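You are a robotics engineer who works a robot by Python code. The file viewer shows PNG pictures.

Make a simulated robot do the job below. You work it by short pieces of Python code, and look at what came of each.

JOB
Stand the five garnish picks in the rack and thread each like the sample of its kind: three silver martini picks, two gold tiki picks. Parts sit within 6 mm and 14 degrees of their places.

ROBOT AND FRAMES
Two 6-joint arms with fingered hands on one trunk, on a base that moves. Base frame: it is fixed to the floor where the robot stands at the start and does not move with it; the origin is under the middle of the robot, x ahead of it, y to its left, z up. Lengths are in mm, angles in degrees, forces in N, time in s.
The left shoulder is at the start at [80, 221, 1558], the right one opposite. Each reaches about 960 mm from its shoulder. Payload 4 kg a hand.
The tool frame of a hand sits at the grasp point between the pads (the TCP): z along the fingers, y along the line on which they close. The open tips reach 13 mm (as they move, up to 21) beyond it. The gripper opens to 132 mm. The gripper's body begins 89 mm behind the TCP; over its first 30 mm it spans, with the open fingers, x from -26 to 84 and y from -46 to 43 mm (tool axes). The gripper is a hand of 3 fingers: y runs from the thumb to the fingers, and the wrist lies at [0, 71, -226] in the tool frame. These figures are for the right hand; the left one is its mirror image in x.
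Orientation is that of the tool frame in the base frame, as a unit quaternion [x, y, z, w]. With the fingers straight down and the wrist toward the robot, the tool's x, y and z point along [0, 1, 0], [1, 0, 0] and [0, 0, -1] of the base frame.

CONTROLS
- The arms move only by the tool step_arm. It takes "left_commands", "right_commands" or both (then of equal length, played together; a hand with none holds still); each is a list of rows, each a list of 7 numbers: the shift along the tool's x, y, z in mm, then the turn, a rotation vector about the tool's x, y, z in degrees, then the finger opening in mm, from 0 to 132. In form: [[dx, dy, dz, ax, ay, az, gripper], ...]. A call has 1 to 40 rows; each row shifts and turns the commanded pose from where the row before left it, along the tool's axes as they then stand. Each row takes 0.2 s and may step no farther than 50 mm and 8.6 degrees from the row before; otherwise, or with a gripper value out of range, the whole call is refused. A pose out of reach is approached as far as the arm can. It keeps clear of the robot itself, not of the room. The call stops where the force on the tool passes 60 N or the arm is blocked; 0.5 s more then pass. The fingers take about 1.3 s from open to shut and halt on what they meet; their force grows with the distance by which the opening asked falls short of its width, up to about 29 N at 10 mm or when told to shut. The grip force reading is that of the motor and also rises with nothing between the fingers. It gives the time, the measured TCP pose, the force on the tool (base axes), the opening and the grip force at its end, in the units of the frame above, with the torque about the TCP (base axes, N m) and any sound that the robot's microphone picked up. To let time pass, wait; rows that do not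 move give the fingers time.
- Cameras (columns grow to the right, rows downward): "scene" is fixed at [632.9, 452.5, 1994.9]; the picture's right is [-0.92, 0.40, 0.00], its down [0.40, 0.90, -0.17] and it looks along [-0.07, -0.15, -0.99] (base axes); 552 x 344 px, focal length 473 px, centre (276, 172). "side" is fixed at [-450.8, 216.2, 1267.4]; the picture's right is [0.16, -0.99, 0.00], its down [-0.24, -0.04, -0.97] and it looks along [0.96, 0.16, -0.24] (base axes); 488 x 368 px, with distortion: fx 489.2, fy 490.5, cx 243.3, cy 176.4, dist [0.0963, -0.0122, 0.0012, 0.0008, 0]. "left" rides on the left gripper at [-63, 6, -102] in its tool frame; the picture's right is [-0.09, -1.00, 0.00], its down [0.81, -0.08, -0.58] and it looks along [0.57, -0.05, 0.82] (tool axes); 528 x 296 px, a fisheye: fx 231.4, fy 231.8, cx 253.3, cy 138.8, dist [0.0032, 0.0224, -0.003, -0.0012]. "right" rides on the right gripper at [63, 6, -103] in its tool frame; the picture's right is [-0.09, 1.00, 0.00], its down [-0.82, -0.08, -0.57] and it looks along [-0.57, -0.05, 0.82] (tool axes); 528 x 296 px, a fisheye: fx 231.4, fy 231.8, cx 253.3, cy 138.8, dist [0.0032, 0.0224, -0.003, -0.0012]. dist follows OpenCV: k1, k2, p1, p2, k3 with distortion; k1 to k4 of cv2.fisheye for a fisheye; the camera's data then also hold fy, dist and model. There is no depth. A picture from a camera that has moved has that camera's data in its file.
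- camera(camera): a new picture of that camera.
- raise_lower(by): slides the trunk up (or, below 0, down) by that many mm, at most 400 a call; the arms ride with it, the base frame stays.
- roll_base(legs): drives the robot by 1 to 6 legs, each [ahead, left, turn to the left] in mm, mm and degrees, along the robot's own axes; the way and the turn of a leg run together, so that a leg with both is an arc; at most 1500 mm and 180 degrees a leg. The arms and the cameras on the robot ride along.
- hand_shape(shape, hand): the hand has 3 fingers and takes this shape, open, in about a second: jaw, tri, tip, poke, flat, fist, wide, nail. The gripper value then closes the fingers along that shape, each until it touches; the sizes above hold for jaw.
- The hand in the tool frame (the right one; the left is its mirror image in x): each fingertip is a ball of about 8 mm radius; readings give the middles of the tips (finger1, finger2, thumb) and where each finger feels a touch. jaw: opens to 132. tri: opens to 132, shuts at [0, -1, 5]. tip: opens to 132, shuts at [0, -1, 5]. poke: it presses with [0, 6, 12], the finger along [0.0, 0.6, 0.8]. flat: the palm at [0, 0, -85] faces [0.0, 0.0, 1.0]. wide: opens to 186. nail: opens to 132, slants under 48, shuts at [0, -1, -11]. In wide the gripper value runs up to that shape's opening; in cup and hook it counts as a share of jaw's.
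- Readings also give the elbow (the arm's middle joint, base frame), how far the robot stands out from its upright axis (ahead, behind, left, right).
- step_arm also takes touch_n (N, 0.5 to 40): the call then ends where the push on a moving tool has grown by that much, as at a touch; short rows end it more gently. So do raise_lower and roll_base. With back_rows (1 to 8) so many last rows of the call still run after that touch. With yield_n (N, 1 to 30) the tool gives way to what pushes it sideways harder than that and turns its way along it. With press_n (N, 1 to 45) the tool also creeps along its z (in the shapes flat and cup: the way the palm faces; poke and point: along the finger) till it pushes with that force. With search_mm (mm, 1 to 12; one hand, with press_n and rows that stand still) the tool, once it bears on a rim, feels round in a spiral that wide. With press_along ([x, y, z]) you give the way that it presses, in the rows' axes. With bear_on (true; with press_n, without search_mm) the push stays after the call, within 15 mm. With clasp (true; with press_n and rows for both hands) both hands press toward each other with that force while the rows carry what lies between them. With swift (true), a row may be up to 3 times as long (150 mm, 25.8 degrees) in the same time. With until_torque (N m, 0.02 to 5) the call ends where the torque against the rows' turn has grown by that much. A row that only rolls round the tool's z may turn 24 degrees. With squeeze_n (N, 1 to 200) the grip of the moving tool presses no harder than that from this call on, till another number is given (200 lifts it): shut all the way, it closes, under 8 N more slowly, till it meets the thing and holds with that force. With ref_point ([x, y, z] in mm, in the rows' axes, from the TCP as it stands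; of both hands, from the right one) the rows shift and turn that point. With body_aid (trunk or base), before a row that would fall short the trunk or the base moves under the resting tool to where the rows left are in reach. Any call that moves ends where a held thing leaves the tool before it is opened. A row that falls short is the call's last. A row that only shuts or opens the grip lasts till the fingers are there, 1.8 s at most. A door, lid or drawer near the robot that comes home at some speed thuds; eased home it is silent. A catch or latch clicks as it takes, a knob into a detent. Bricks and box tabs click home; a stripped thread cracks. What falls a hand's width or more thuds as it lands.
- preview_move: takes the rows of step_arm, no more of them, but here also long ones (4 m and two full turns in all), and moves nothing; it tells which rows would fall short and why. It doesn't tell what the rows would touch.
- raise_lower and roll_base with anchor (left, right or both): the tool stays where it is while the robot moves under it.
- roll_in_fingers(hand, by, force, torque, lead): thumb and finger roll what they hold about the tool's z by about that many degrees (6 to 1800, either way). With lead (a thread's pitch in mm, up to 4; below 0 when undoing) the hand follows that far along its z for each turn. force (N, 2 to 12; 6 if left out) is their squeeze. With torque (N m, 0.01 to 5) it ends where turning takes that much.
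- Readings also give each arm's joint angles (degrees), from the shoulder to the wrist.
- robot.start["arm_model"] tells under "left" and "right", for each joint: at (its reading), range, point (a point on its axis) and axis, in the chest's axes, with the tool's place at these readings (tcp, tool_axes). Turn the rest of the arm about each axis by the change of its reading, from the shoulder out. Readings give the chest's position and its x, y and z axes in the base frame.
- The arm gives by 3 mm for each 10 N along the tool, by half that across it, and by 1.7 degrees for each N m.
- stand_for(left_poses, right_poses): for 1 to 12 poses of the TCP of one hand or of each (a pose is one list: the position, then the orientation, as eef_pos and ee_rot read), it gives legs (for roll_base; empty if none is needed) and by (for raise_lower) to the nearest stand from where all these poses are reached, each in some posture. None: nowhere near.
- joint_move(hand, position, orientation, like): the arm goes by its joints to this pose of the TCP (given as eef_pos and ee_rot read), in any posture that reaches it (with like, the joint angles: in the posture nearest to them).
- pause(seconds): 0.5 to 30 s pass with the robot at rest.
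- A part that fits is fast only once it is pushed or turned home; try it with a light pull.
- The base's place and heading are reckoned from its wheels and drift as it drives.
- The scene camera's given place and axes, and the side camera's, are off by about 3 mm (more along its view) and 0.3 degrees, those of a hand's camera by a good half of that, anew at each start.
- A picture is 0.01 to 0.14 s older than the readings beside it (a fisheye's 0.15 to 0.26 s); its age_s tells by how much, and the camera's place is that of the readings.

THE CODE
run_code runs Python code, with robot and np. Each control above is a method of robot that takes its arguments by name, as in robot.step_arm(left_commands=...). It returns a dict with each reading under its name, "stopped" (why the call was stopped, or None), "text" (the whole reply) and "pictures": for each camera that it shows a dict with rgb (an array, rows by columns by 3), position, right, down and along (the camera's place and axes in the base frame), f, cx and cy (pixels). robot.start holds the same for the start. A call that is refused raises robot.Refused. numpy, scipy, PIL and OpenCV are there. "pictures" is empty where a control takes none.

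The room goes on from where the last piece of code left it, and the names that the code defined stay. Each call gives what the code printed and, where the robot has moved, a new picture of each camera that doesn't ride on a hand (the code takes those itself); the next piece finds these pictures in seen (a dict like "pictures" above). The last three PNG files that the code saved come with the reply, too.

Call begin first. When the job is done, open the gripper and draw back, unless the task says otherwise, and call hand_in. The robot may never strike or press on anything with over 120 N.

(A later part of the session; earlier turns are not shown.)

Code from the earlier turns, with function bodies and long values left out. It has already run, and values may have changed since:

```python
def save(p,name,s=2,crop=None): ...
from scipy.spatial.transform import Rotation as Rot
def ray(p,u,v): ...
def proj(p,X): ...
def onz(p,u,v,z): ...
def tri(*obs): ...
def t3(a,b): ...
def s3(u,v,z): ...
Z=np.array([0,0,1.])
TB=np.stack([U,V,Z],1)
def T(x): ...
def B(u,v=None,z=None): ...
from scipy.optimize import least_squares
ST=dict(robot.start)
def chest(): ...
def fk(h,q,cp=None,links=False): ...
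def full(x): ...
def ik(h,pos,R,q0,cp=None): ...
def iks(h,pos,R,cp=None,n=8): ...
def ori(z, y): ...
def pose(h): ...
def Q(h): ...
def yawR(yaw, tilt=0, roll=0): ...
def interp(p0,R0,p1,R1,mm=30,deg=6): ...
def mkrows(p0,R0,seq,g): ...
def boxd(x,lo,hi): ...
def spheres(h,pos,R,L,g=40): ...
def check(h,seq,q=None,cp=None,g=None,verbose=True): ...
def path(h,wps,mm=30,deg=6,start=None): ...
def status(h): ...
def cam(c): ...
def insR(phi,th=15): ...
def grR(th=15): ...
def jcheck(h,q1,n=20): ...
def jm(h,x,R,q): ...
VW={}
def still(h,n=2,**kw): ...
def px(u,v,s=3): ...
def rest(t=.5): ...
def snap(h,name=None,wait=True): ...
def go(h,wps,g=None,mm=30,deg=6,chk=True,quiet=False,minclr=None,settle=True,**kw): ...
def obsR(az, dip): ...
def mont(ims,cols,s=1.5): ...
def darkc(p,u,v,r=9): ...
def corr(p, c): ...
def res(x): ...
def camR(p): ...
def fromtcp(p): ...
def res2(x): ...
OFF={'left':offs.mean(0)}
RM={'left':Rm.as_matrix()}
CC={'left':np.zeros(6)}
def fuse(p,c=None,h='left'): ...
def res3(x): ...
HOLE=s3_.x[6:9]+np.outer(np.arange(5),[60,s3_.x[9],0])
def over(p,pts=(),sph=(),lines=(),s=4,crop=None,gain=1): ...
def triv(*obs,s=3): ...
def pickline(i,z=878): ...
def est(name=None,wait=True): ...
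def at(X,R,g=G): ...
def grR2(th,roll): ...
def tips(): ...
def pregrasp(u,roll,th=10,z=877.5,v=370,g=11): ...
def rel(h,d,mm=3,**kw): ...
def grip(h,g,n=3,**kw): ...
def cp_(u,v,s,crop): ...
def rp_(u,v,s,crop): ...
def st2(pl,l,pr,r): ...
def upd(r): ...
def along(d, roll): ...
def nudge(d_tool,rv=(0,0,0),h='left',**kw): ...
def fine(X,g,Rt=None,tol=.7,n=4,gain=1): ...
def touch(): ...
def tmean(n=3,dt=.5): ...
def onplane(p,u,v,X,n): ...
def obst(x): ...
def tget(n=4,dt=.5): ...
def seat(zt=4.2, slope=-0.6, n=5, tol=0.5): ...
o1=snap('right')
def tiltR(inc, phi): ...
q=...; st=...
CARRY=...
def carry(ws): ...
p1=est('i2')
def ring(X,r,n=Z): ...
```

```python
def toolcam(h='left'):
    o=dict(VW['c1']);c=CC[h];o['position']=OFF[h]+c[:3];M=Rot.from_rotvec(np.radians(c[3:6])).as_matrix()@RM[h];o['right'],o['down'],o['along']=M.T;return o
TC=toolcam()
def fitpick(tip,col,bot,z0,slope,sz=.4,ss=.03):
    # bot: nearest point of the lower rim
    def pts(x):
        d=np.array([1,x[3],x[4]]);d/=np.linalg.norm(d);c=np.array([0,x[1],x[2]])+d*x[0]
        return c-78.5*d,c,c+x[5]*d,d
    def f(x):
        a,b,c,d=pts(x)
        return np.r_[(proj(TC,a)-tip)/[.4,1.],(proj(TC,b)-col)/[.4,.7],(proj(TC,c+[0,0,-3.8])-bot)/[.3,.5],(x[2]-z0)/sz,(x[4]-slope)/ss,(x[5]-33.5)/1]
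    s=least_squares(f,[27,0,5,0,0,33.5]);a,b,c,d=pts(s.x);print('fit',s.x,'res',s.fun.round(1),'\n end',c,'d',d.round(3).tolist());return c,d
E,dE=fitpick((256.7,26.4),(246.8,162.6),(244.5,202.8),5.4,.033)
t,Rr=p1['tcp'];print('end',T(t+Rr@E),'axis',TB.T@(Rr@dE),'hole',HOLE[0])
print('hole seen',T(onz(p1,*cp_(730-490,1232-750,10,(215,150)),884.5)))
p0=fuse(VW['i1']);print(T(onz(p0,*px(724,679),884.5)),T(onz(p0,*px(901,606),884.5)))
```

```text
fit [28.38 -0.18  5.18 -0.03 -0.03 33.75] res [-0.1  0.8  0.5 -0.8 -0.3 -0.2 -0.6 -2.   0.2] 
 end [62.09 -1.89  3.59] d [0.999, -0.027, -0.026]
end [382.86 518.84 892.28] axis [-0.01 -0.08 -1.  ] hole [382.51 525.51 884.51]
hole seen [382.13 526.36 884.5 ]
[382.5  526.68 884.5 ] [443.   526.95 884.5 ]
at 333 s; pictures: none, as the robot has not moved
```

```python
w=[((760,230,1050),obsR(130,58)),((575,360,1030),obsR(138,60))]
check('right',path('right',w))
go('right',w,minclr=20);tmean(2)
o1=snap('right','o4');p1=est('i3')
c=proj(o1,B(HOLE[0]+[0,0,45]));print(c)
cr=(int(c[0])-50,int(c[1])-55,int(c[0])+50,int(c[1])+55);print(cr)
t,Rr=p1['tcp']
save(np.hstack([over(o1,s=8,crop=cr,gain=1.5)[::-1,::-1],over(o1,lines=[[t+Rr@(E-dE*s) for s in(0,50,112)]]+[ring(B(h),5.2) for h in HOLE],s=8,crop=cr,gain=1.5)[::-1,::-1]]),'a.png',1)
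save(o1['rgb'][::-1,::-1],'b.png',2.5)
```

```text
ikerr 10.8 {'table': 141, 'wall': 420, 'sign': 214, 'box': 103, 'smp': 56, 'mat': 330} 
 qend [ -36.   21.   83. -164.   57.   24.] min [ -36.   18.   77. -164.   57.   -2.] max [  -4.   21.   90. -144.   66.   24.] maxstep 5.0
ikerr 10.8 {'table': 141, 'wall': 420, 'sign': 214, 'box': 103, 'smp': 56, 'mat': 330} 
 qend [ -36.   21.   83. -164.   57.   24.] min [ -36.   18.   77. -164.   57.   -2.] max [  -4.   21.   90. -144.   66.   24.] maxstep 5.0
Traceback (most recent call last):
  File "code58", line 4, in <module>
    go('right',w,minclr=20);tmean(2)
    ~~^^^^^^^^^^^^^^^^^^^^^
  File "code13", line 8, in go
    check(h,seq); raise RuntimeError('ik/clearance')
                  ^^^^^^^^^^^^^^^^^^^^^^^^^^^^^^^^^^
RuntimeError: ik/clearance
at 333 s; pictures: none, as the robot has not moved
```

```python
w=[((760,230,1050),obsR(135,58)),((585,350,1030),obsR(146,60))]
e,_,_=check('right',path('right',w))
go('right',w,minclr=20);tmean(2)
o1=snap('right','o4');p1=est('i3')
c=proj(o1,B(HOLE[0]+[0,0,45]));print(c)
cr=(int(c[0])-50,int(c[1])-55,int(c[0])+50,int(c[1])+55);print(cr)
t,Rr=p1['tcp']
save(np.hstack([over(o1,s=8,crop=cr,gain=1.5)[::-1,::-1],over(o1,lines=[[t+Rr@(E-dE*s) for s in(0,50,112)]]+[ring(B(h),5.2) for h in HOLE],s=8,crop=cr,gain=1.5)[::-1,::-1]]),'a.png',1)
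save(o1['rgb'][::-1,::-1],'b.png',2.5)
```

```text
ikerr 0.0 {'table': 142, 'wall': 423, 'sign': 217, 'box': 114, 'smp': 76, 'mat': 349} 
 qend [ -35.   22.   82. -160.   60.   16.] min [ -35.   20.   77. -160.   60.   -3.] max [  -4.   22.   87. -143.   67.   16.] maxstep 4.0
right T [ 585.93  349.75 1028.6 ] z [-0.411, 0.28, -0.868] y [-0.561, -0.828, -0.001] F [0.48 0.38 0.8 ] w 132.0 gf 0.0 q [ -34.   21.   84. -160.   60.   16.] t 336.2
t 337.2 touch [[-12.0, 2.2, 5.0], [12.6, 1.5, 5.2], [-0.1, -1.5, 5.2]] tips [[-12.2, 8.0, 4.8], [11.6, 7.9, 5.4], [-0.4, -7.8, 4.3]] gf 5.0
[244.62 148.86]
(194, 93, 294, 203)
at 338 s; pictures: scene, side, a.png, b.png
```

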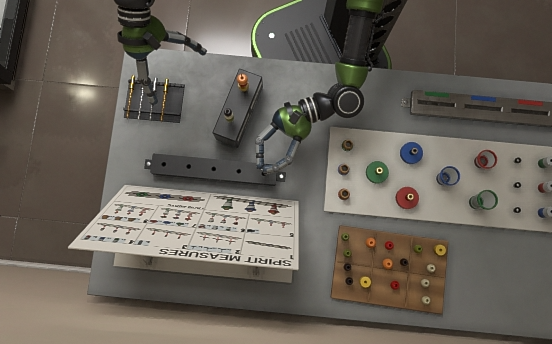

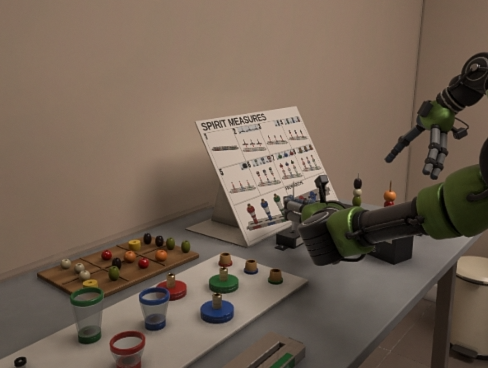

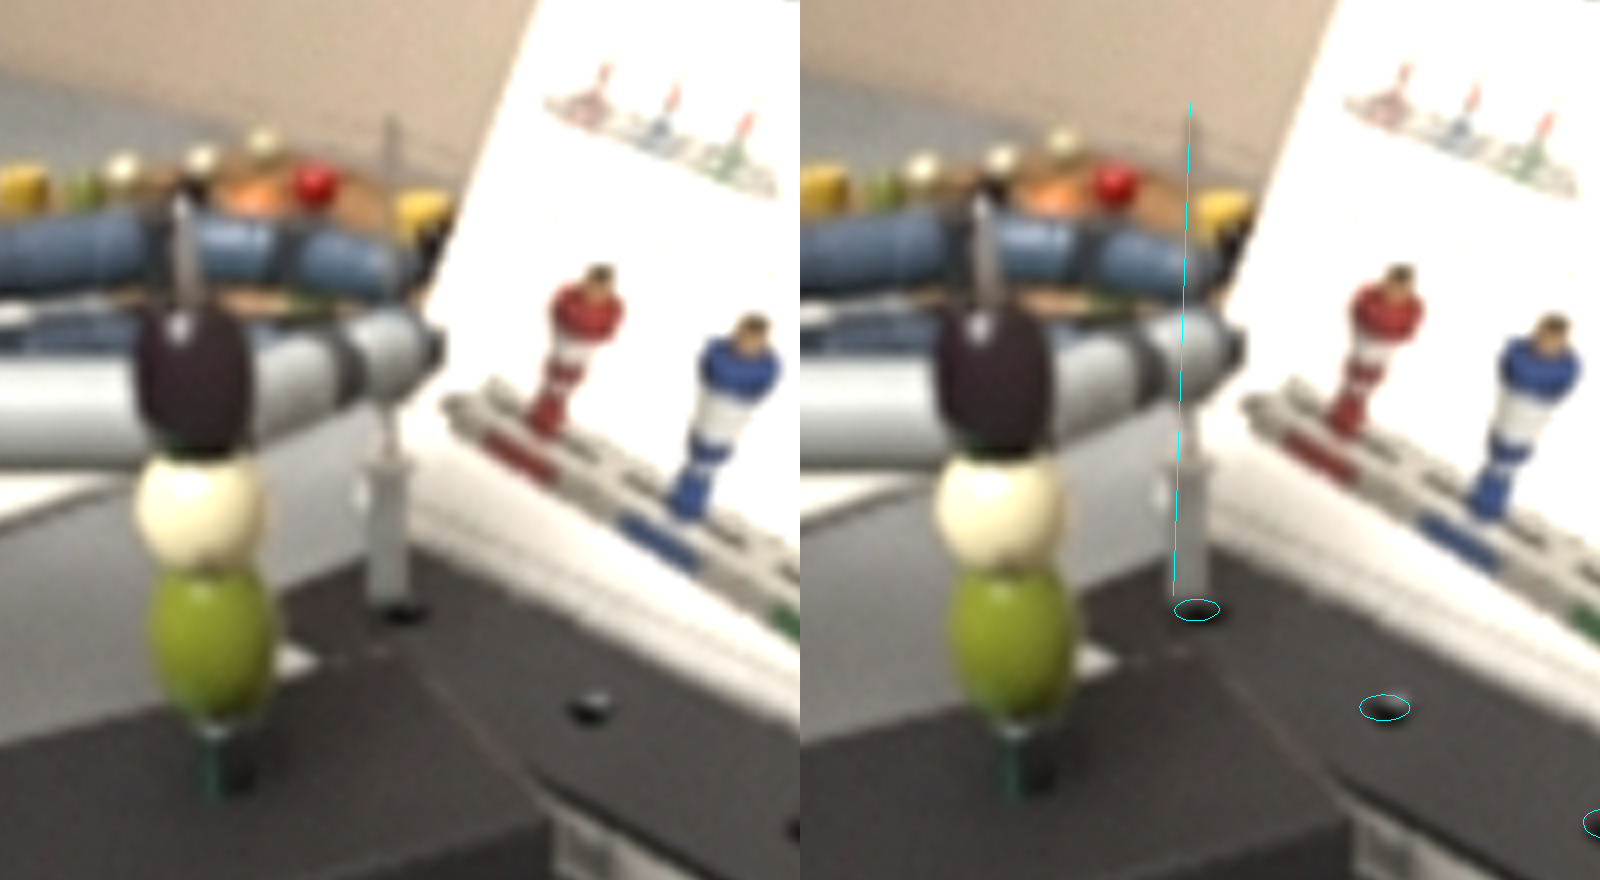

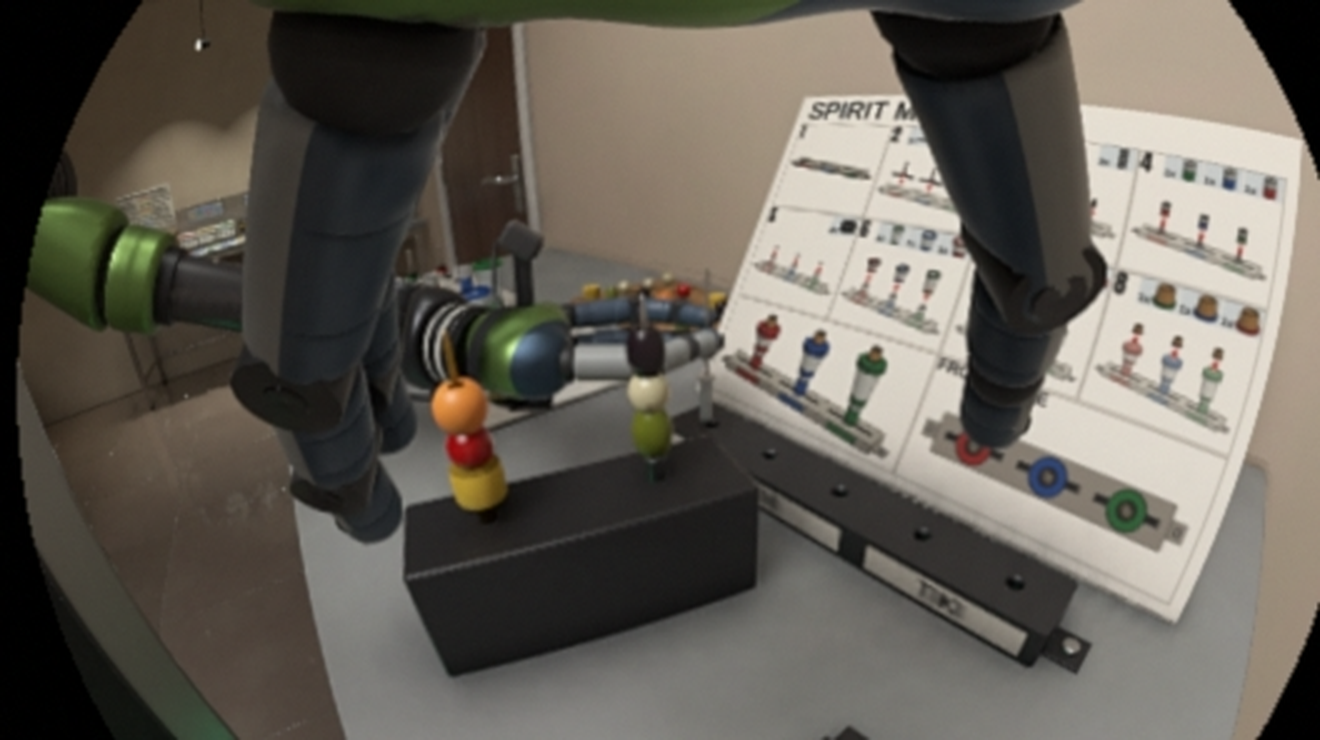

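```python
def fl(u,v,cr,s=8): # pixel in a flipped crop -> picture pixel
    return (cr[2]-1-((u+.5)/s-.5),cr[3]-1-((v+.5)/s-.5))
HOLE=HOLE+[0,1.0,0]
off=np.array(fl(591,707,cr))-proj(o1,B(HOLE[1]));off1=np.array(fl(402,612,cr))-proj(o1,B(HOLE[0]));print(off,off1)
off=(off+off1)/2
t,Rr=p1['tcp']
Xe,e=tri((p1,*proj(TC,E)),(o1,*(np.array(fl(387,597,cr))-off)));Xt,e2=tri((p1,256.7,26.4),(o1,*(np.array(fl(392,110,cr))-off)))
print(T(Xe),e,T(Xt),e2,np.linalg.norm(Xe-Xt));E=Rr.T@(Xe-t);dE=Rr.T@(Xe-Xt);dE/=np.linalg.norm(dE);print(E,dE.round(3).tolist(),TB.T@Rr@dE)
def upright(R0,dE,lean=0):
    # smallest turn that makes the pick vertical; then lean the top away from the wrist
    a=R0@dE;ax=np.cross(a,-Z);R=Rot.from_rotvec(ax).as_matrix()@R0
    return R@Rot.from_rotvec([0,np.radians(lean),0]).as_matrix()
Ru=upright(Rr,dE,1.5);print(TB.T@Ru@dE,TB.T@Ru[:,2])
go('left',[(at(HOLE[0]+[0,0,4],Ru,E),Ru)],mm=2,deg=1)
p1=fine(HOLE[0]+[0,0,4],E,Ru,n=2);o1=snap('right')
def look(p1,o1,i):
    c=proj(o1,B(HOLE[i]+[0,0,12]));cr=(int(c[0])-22,int(c[1])-22,int(c[0])+22,int(c[1])+23)
    c=proj(p1,B(HOLE[i]+[0,0,12]));cl=(int(c[0])-35,int(c[1])-38,int(c[0])+35,int(c[1])+34)
    A=np.hstack([over(p1,s=10,crop=cl,gain=2.0),over(o1,s=16,crop=cr,gain=2)[::-1,::-1]])
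    Bb=np.hstack([over(p1,lines=[ring(B(HOLE[i]),5.2)],s=10,crop=cl,gain=2.0),over(o1,lines=[ring(B(HOLE[i]),5.2)],s=16,crop=cr,gain=2)[::-1,::-1]])
    save(np.vstack([A,Bb]),'a.png',1);return cl,cr
cl,cr=look(p1,o1,0);tmean(2)
```

```text
[-0.44 -0.2 ] [-0.33 -0.5 ]
[383.34 520.43 889.87] [0.95 0.95] [ 383.52  527.34 1002.27] [0.91 0.91] 112.62138230417374
[62.97 -1.81  5.56] [1.0, -0.025, -0.006] [-0.   -0.06 -1.  ]
[-0.01 -0.02 -1.  ] [ 0.47  0.88 -0.02]
left T [380.18 521.81 953.8 ] z [0.466, 0.884, -0.024] y [-0.884, 0.466, 0.023] F [ 0.3   0.28 -0.5 ] w 0.0 gf 5.2 q [ 56. -20.  84. 101. -65. -28.] t 340.1
 err [0.93 0.39 1.28] [ 0.05 -0.25  0.1 ]
 err [-0.44  1.22 -0.21] [-0.05  0.35  0.33]
t 343.2 touch [[-12.4, 1.8, 4.8], [10.9, 1.7, 5.3], [0.3, -1.2, 5.2]] tips [[-12.2, 8.0, 4.8], [12.1, 7.7, 5.2], [-0.4, -7.8, 4.3]] gf 5.1
at 343 s; pictures: scene, side, a.png
```

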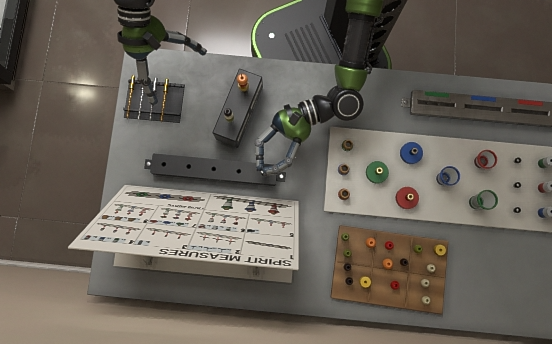

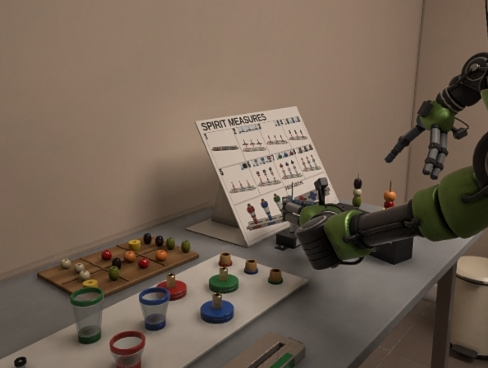

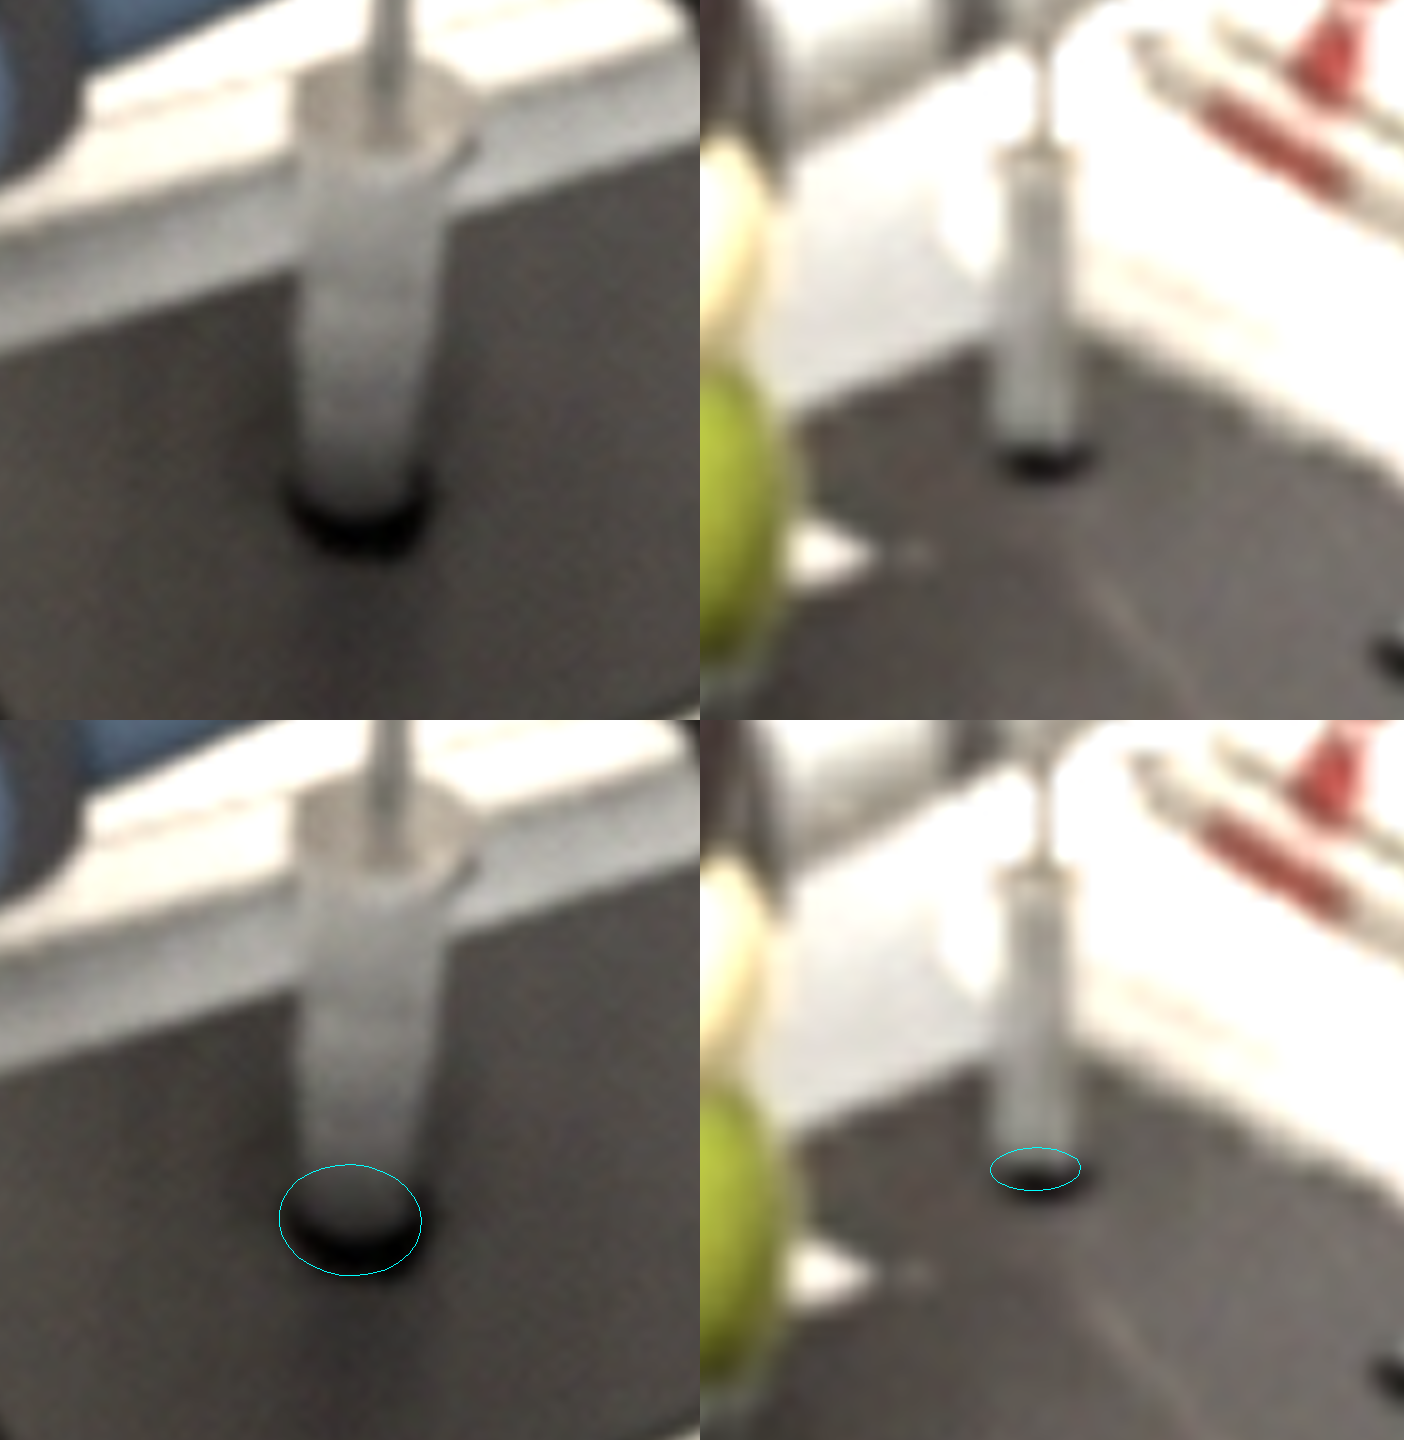

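```python
nudge((0,0,.7));rest()
r=rel('left',(0,0,-9),mm=1,touch_n=2);tmean(2);status('left')
p1=est('i4');o1=snap('right');look(p1,o1,0);print(T(p1['tcp'][0]+p1['tcp'][1]@E))
```

```text
t 347.6 touch [[-11.9, 2.0, 5.2], [10.8, 1.4, 4.9], [-0.3, -1.1, 5.0]] tips [[-12.2, 8.0, 4.8], [12.4, 8.1, 6.0], [-0.4, -7.8, 4.3]] gf 4.5
left T [380.53 523.03 941.6 ] z [0.467, 0.884, -0.014] y [-0.884, 0.468, 0.019] F [ 0.6  -0.47  0.2 ] w 0.0 gf 4.5 q [ 56. -18.  80. 102. -66. -31.] t 347.6
[383.41 526.93 878.24]
at 349 s; pictures: scene, side, a.png
```

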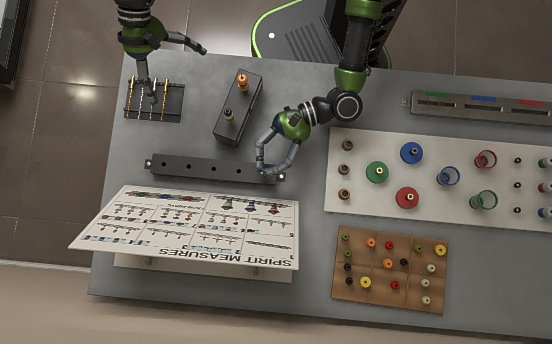

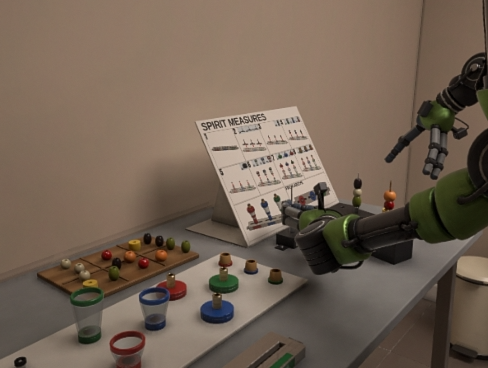

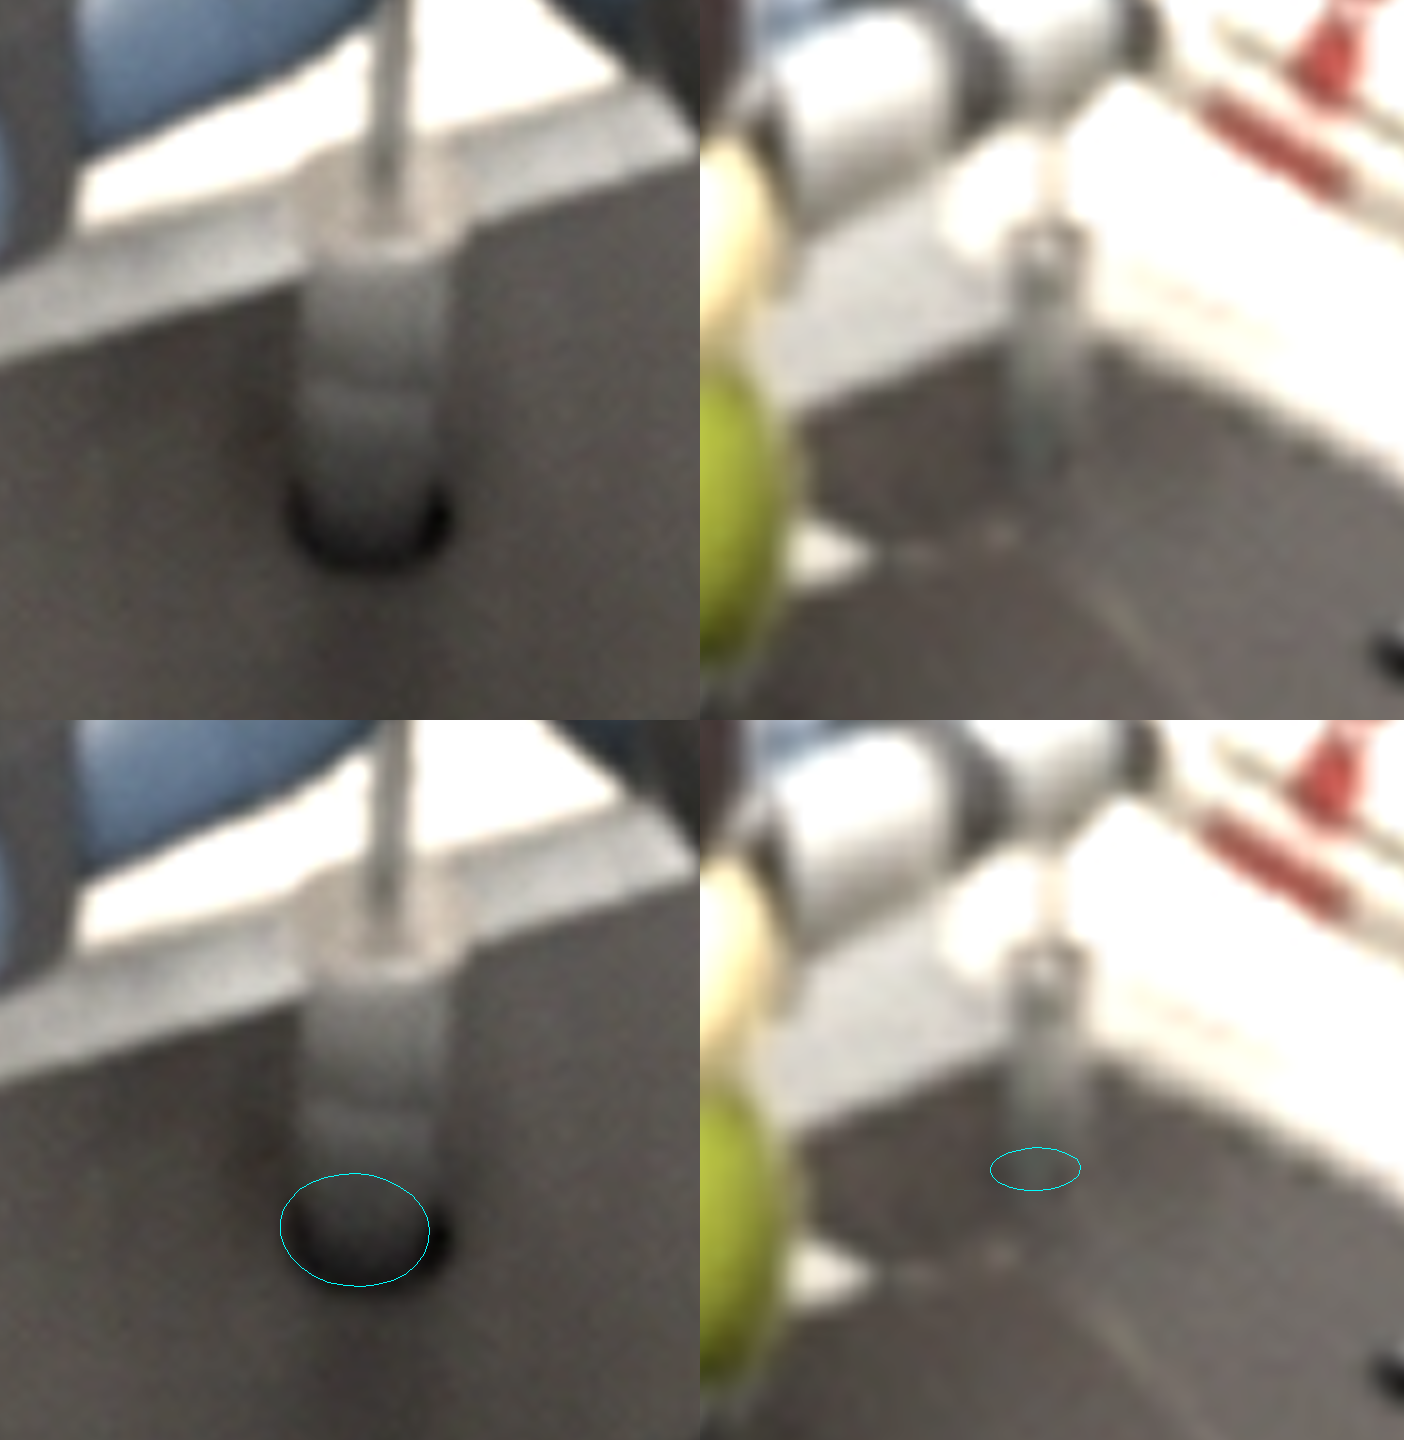

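```python
t,Rr=pose('left');W=t+Rr@np.array([0,71,-226]);sd=seen['side'];c=proj(sd,W);print(T(W),c,'mm/px',np.linalg.norm(W-sd['position'])/490)
save(over(sd,sph=[(W,50)],lines=[[W*[1,1,0]+Z*861,W]],s=6,crop=(260,170,420,320),gain=1.8),'b.png',1)
r=rel('left',(0,0,-7),mm=1,touch_n=2);tmean(2);status('left')
p1=est('i4');o1=snap('right');look(p1,o1,0);print(T(p1['tcp'][0]+p1['tcp'][1]@E))
```

```text
[212.1  356.55 946.1 ] [323.45 245.75] mm/px 1.7762623665751254
t 351.9 touch [[-11.8, 2.1, 5.2], [10.7, 1.3, 5.0], [0.5, -0.8, 5.0]] tips [[-12.2, 8.0, 4.8], [12.4, 8.1, 6.0], [-0.4, -7.8, 4.3]] gf 5.1
left T [380.61 523.3  934.8 ] z [0.467, 0.884, -0.014] y [-0.884, 0.468, 0.019] F [ 0.02  0.58 -0.4 ] w 0.0 gf 5.1 q [ 56. -18.  78. 103. -66. -32.] t 351.9
[383.56 527.72 871.08]
at 353 s; pictures: scene, side, b.png, a.png
```

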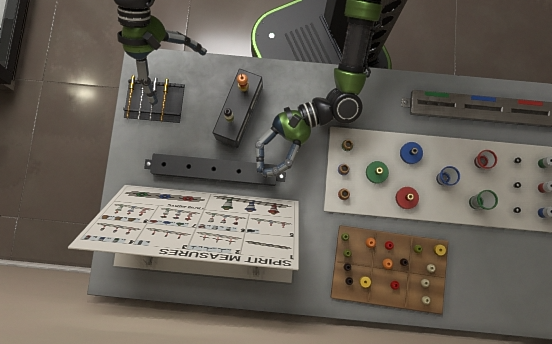

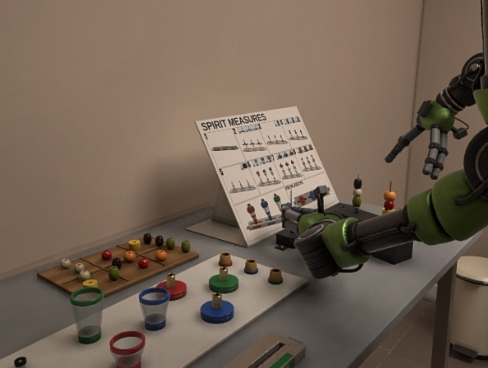

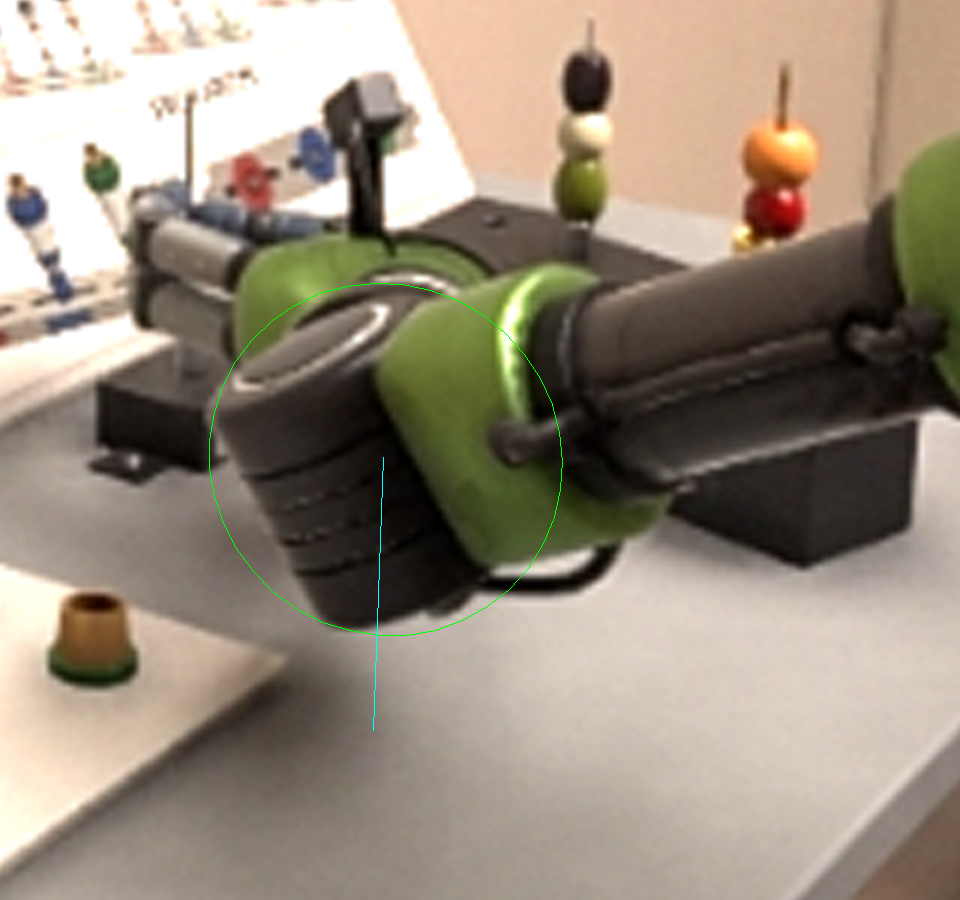

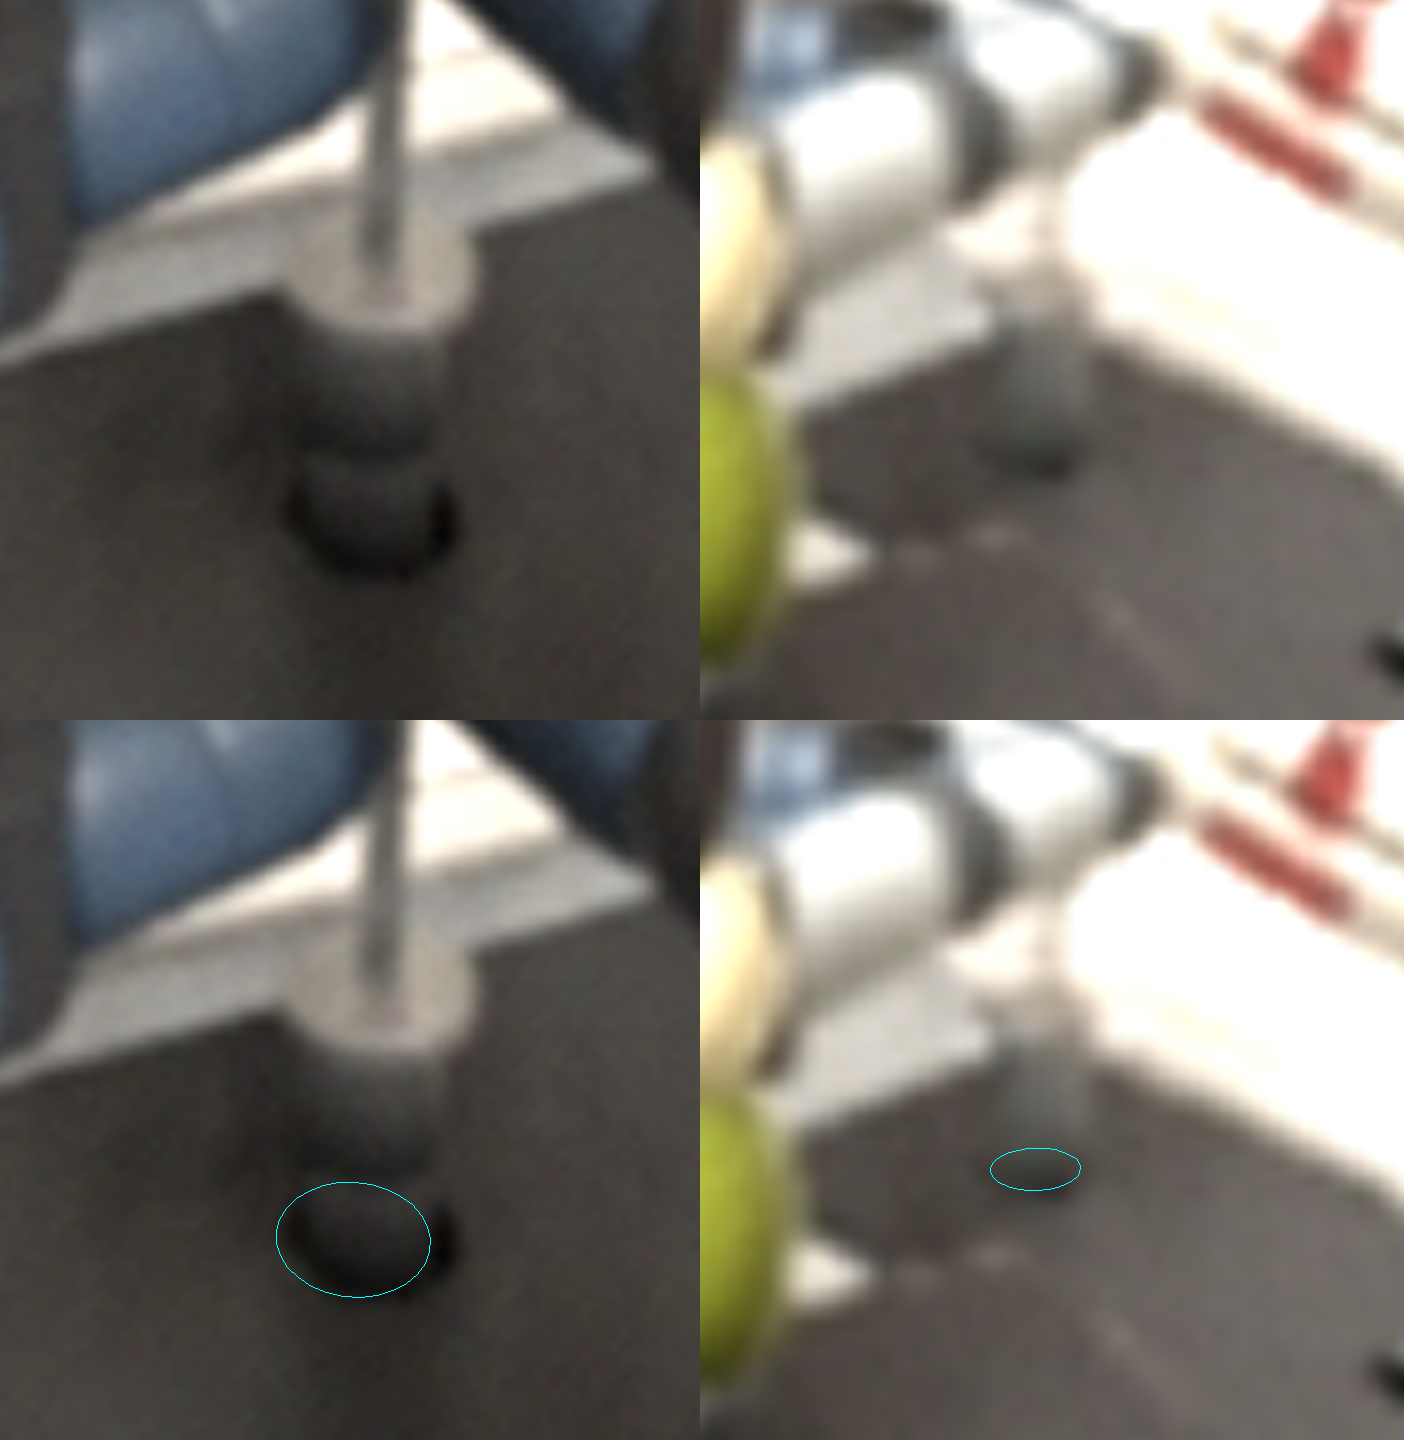

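```python
r=rel('left',(0,0,-9),mm=1,touch_n=1.5);tmean(2);status('left');print(ST.get('left_mean force'))
p1=est('i4');o1=snap('right');look(p1,o1,0);print(T(p1['tcp'][0]+p1['tcp'][1]@E))
```

```text
STOPPED stopped in row 9 (left hand): the force on the tool changed by as much as was asked; the commanded pose now lies on the row's line, as far along as the tool got
t 357.2 touch [[-11.6, 2.2, 5.0], [11.4, 1.0, 4.9], [-0.2, -0.6, 5.2]] tips [[-12.2, 8.0, 4.8], [12.4, 8.1, 6.0], [-0.4, -7.8, 4.3]] gf 5.1
left T [379.81 523.09 926.6 ] z [0.467, 0.884, -0.014] y [-0.884, 0.468, 0.019] F [ 0.25 -0.66  1.5 ] w 0.0 gf 5.1 q [ 56. -17.  76. 103. -66. -34.] t 357.2
[0.29, -0.34, 2.23]
[382.77 526.53 863.13]
at 358 s; pictures: scene, side, a.png
```

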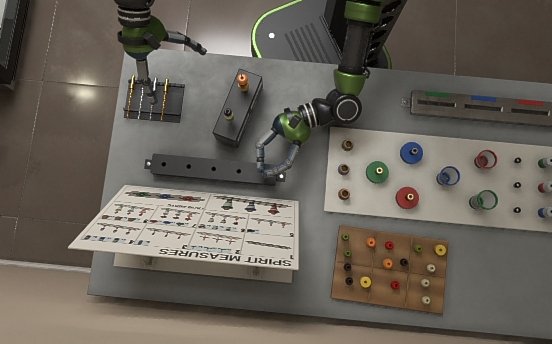

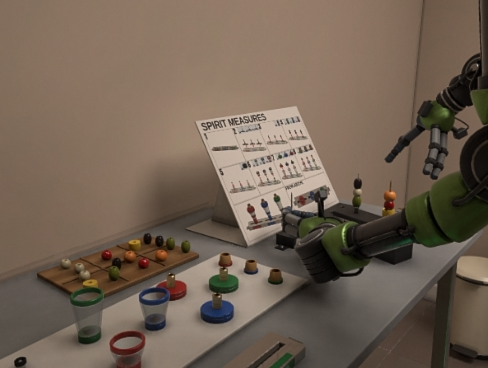

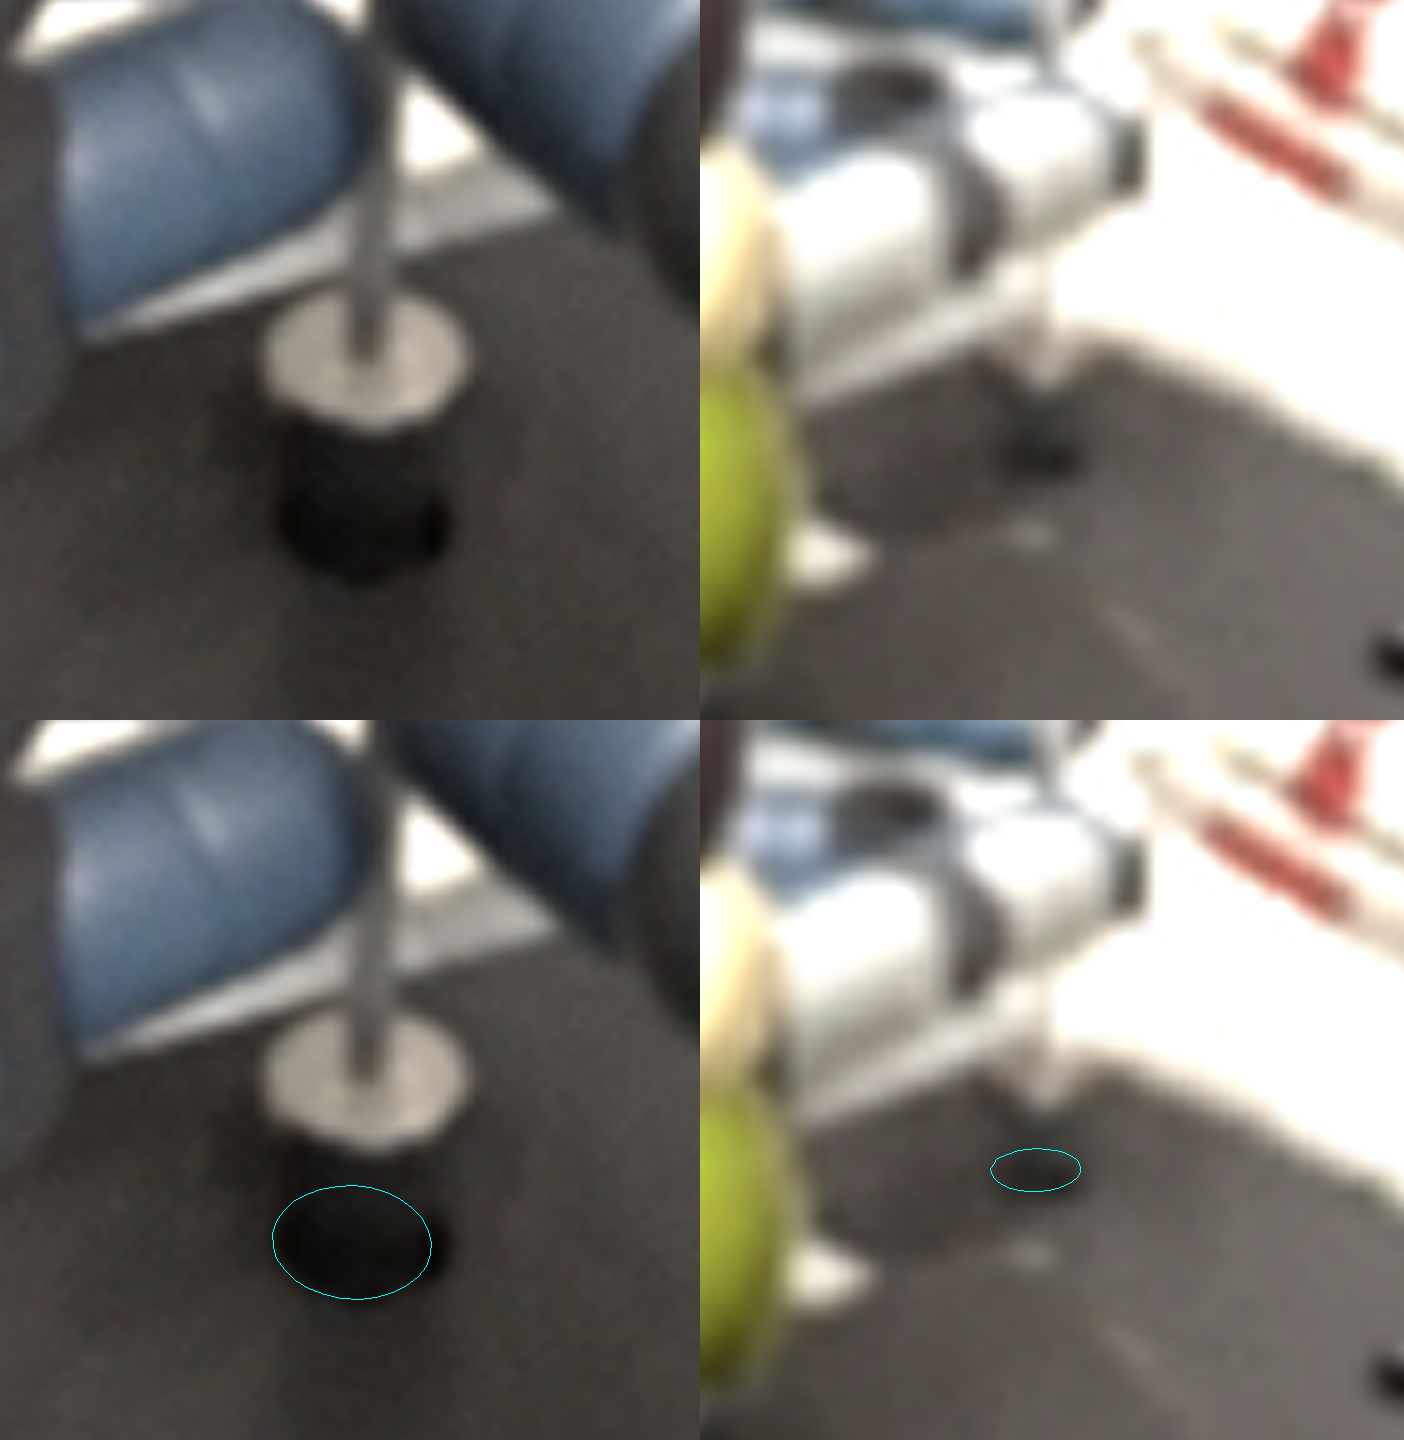

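```python
grip('left',6,2);grip('left',24,3);rest(1)
p2=est('i5');o2=snap('right')
c=proj(o2,B(HOLE[0]+[0,0,45]));cr=(int(c[0])-35,int(c[1])-45,int(c[0])+35,int(c[1])+45)
L=[[B(HOLE[0]+[0,0,z]) for z in np.linspace(0,92,10)]]
save(np.hstack([over(p1,lines=L,s=5,crop=(210,10,300,226),gain=1.2),over(p2,lines=L,s=5,crop=(210,10,300,226),gain=1.2),over(o2,lines=L,s=12,crop=cr,gain=1.3)[::-1,::-1]]),'a.png',1)
```

```text
at 363 s; pictures: scene, side, a.png
```

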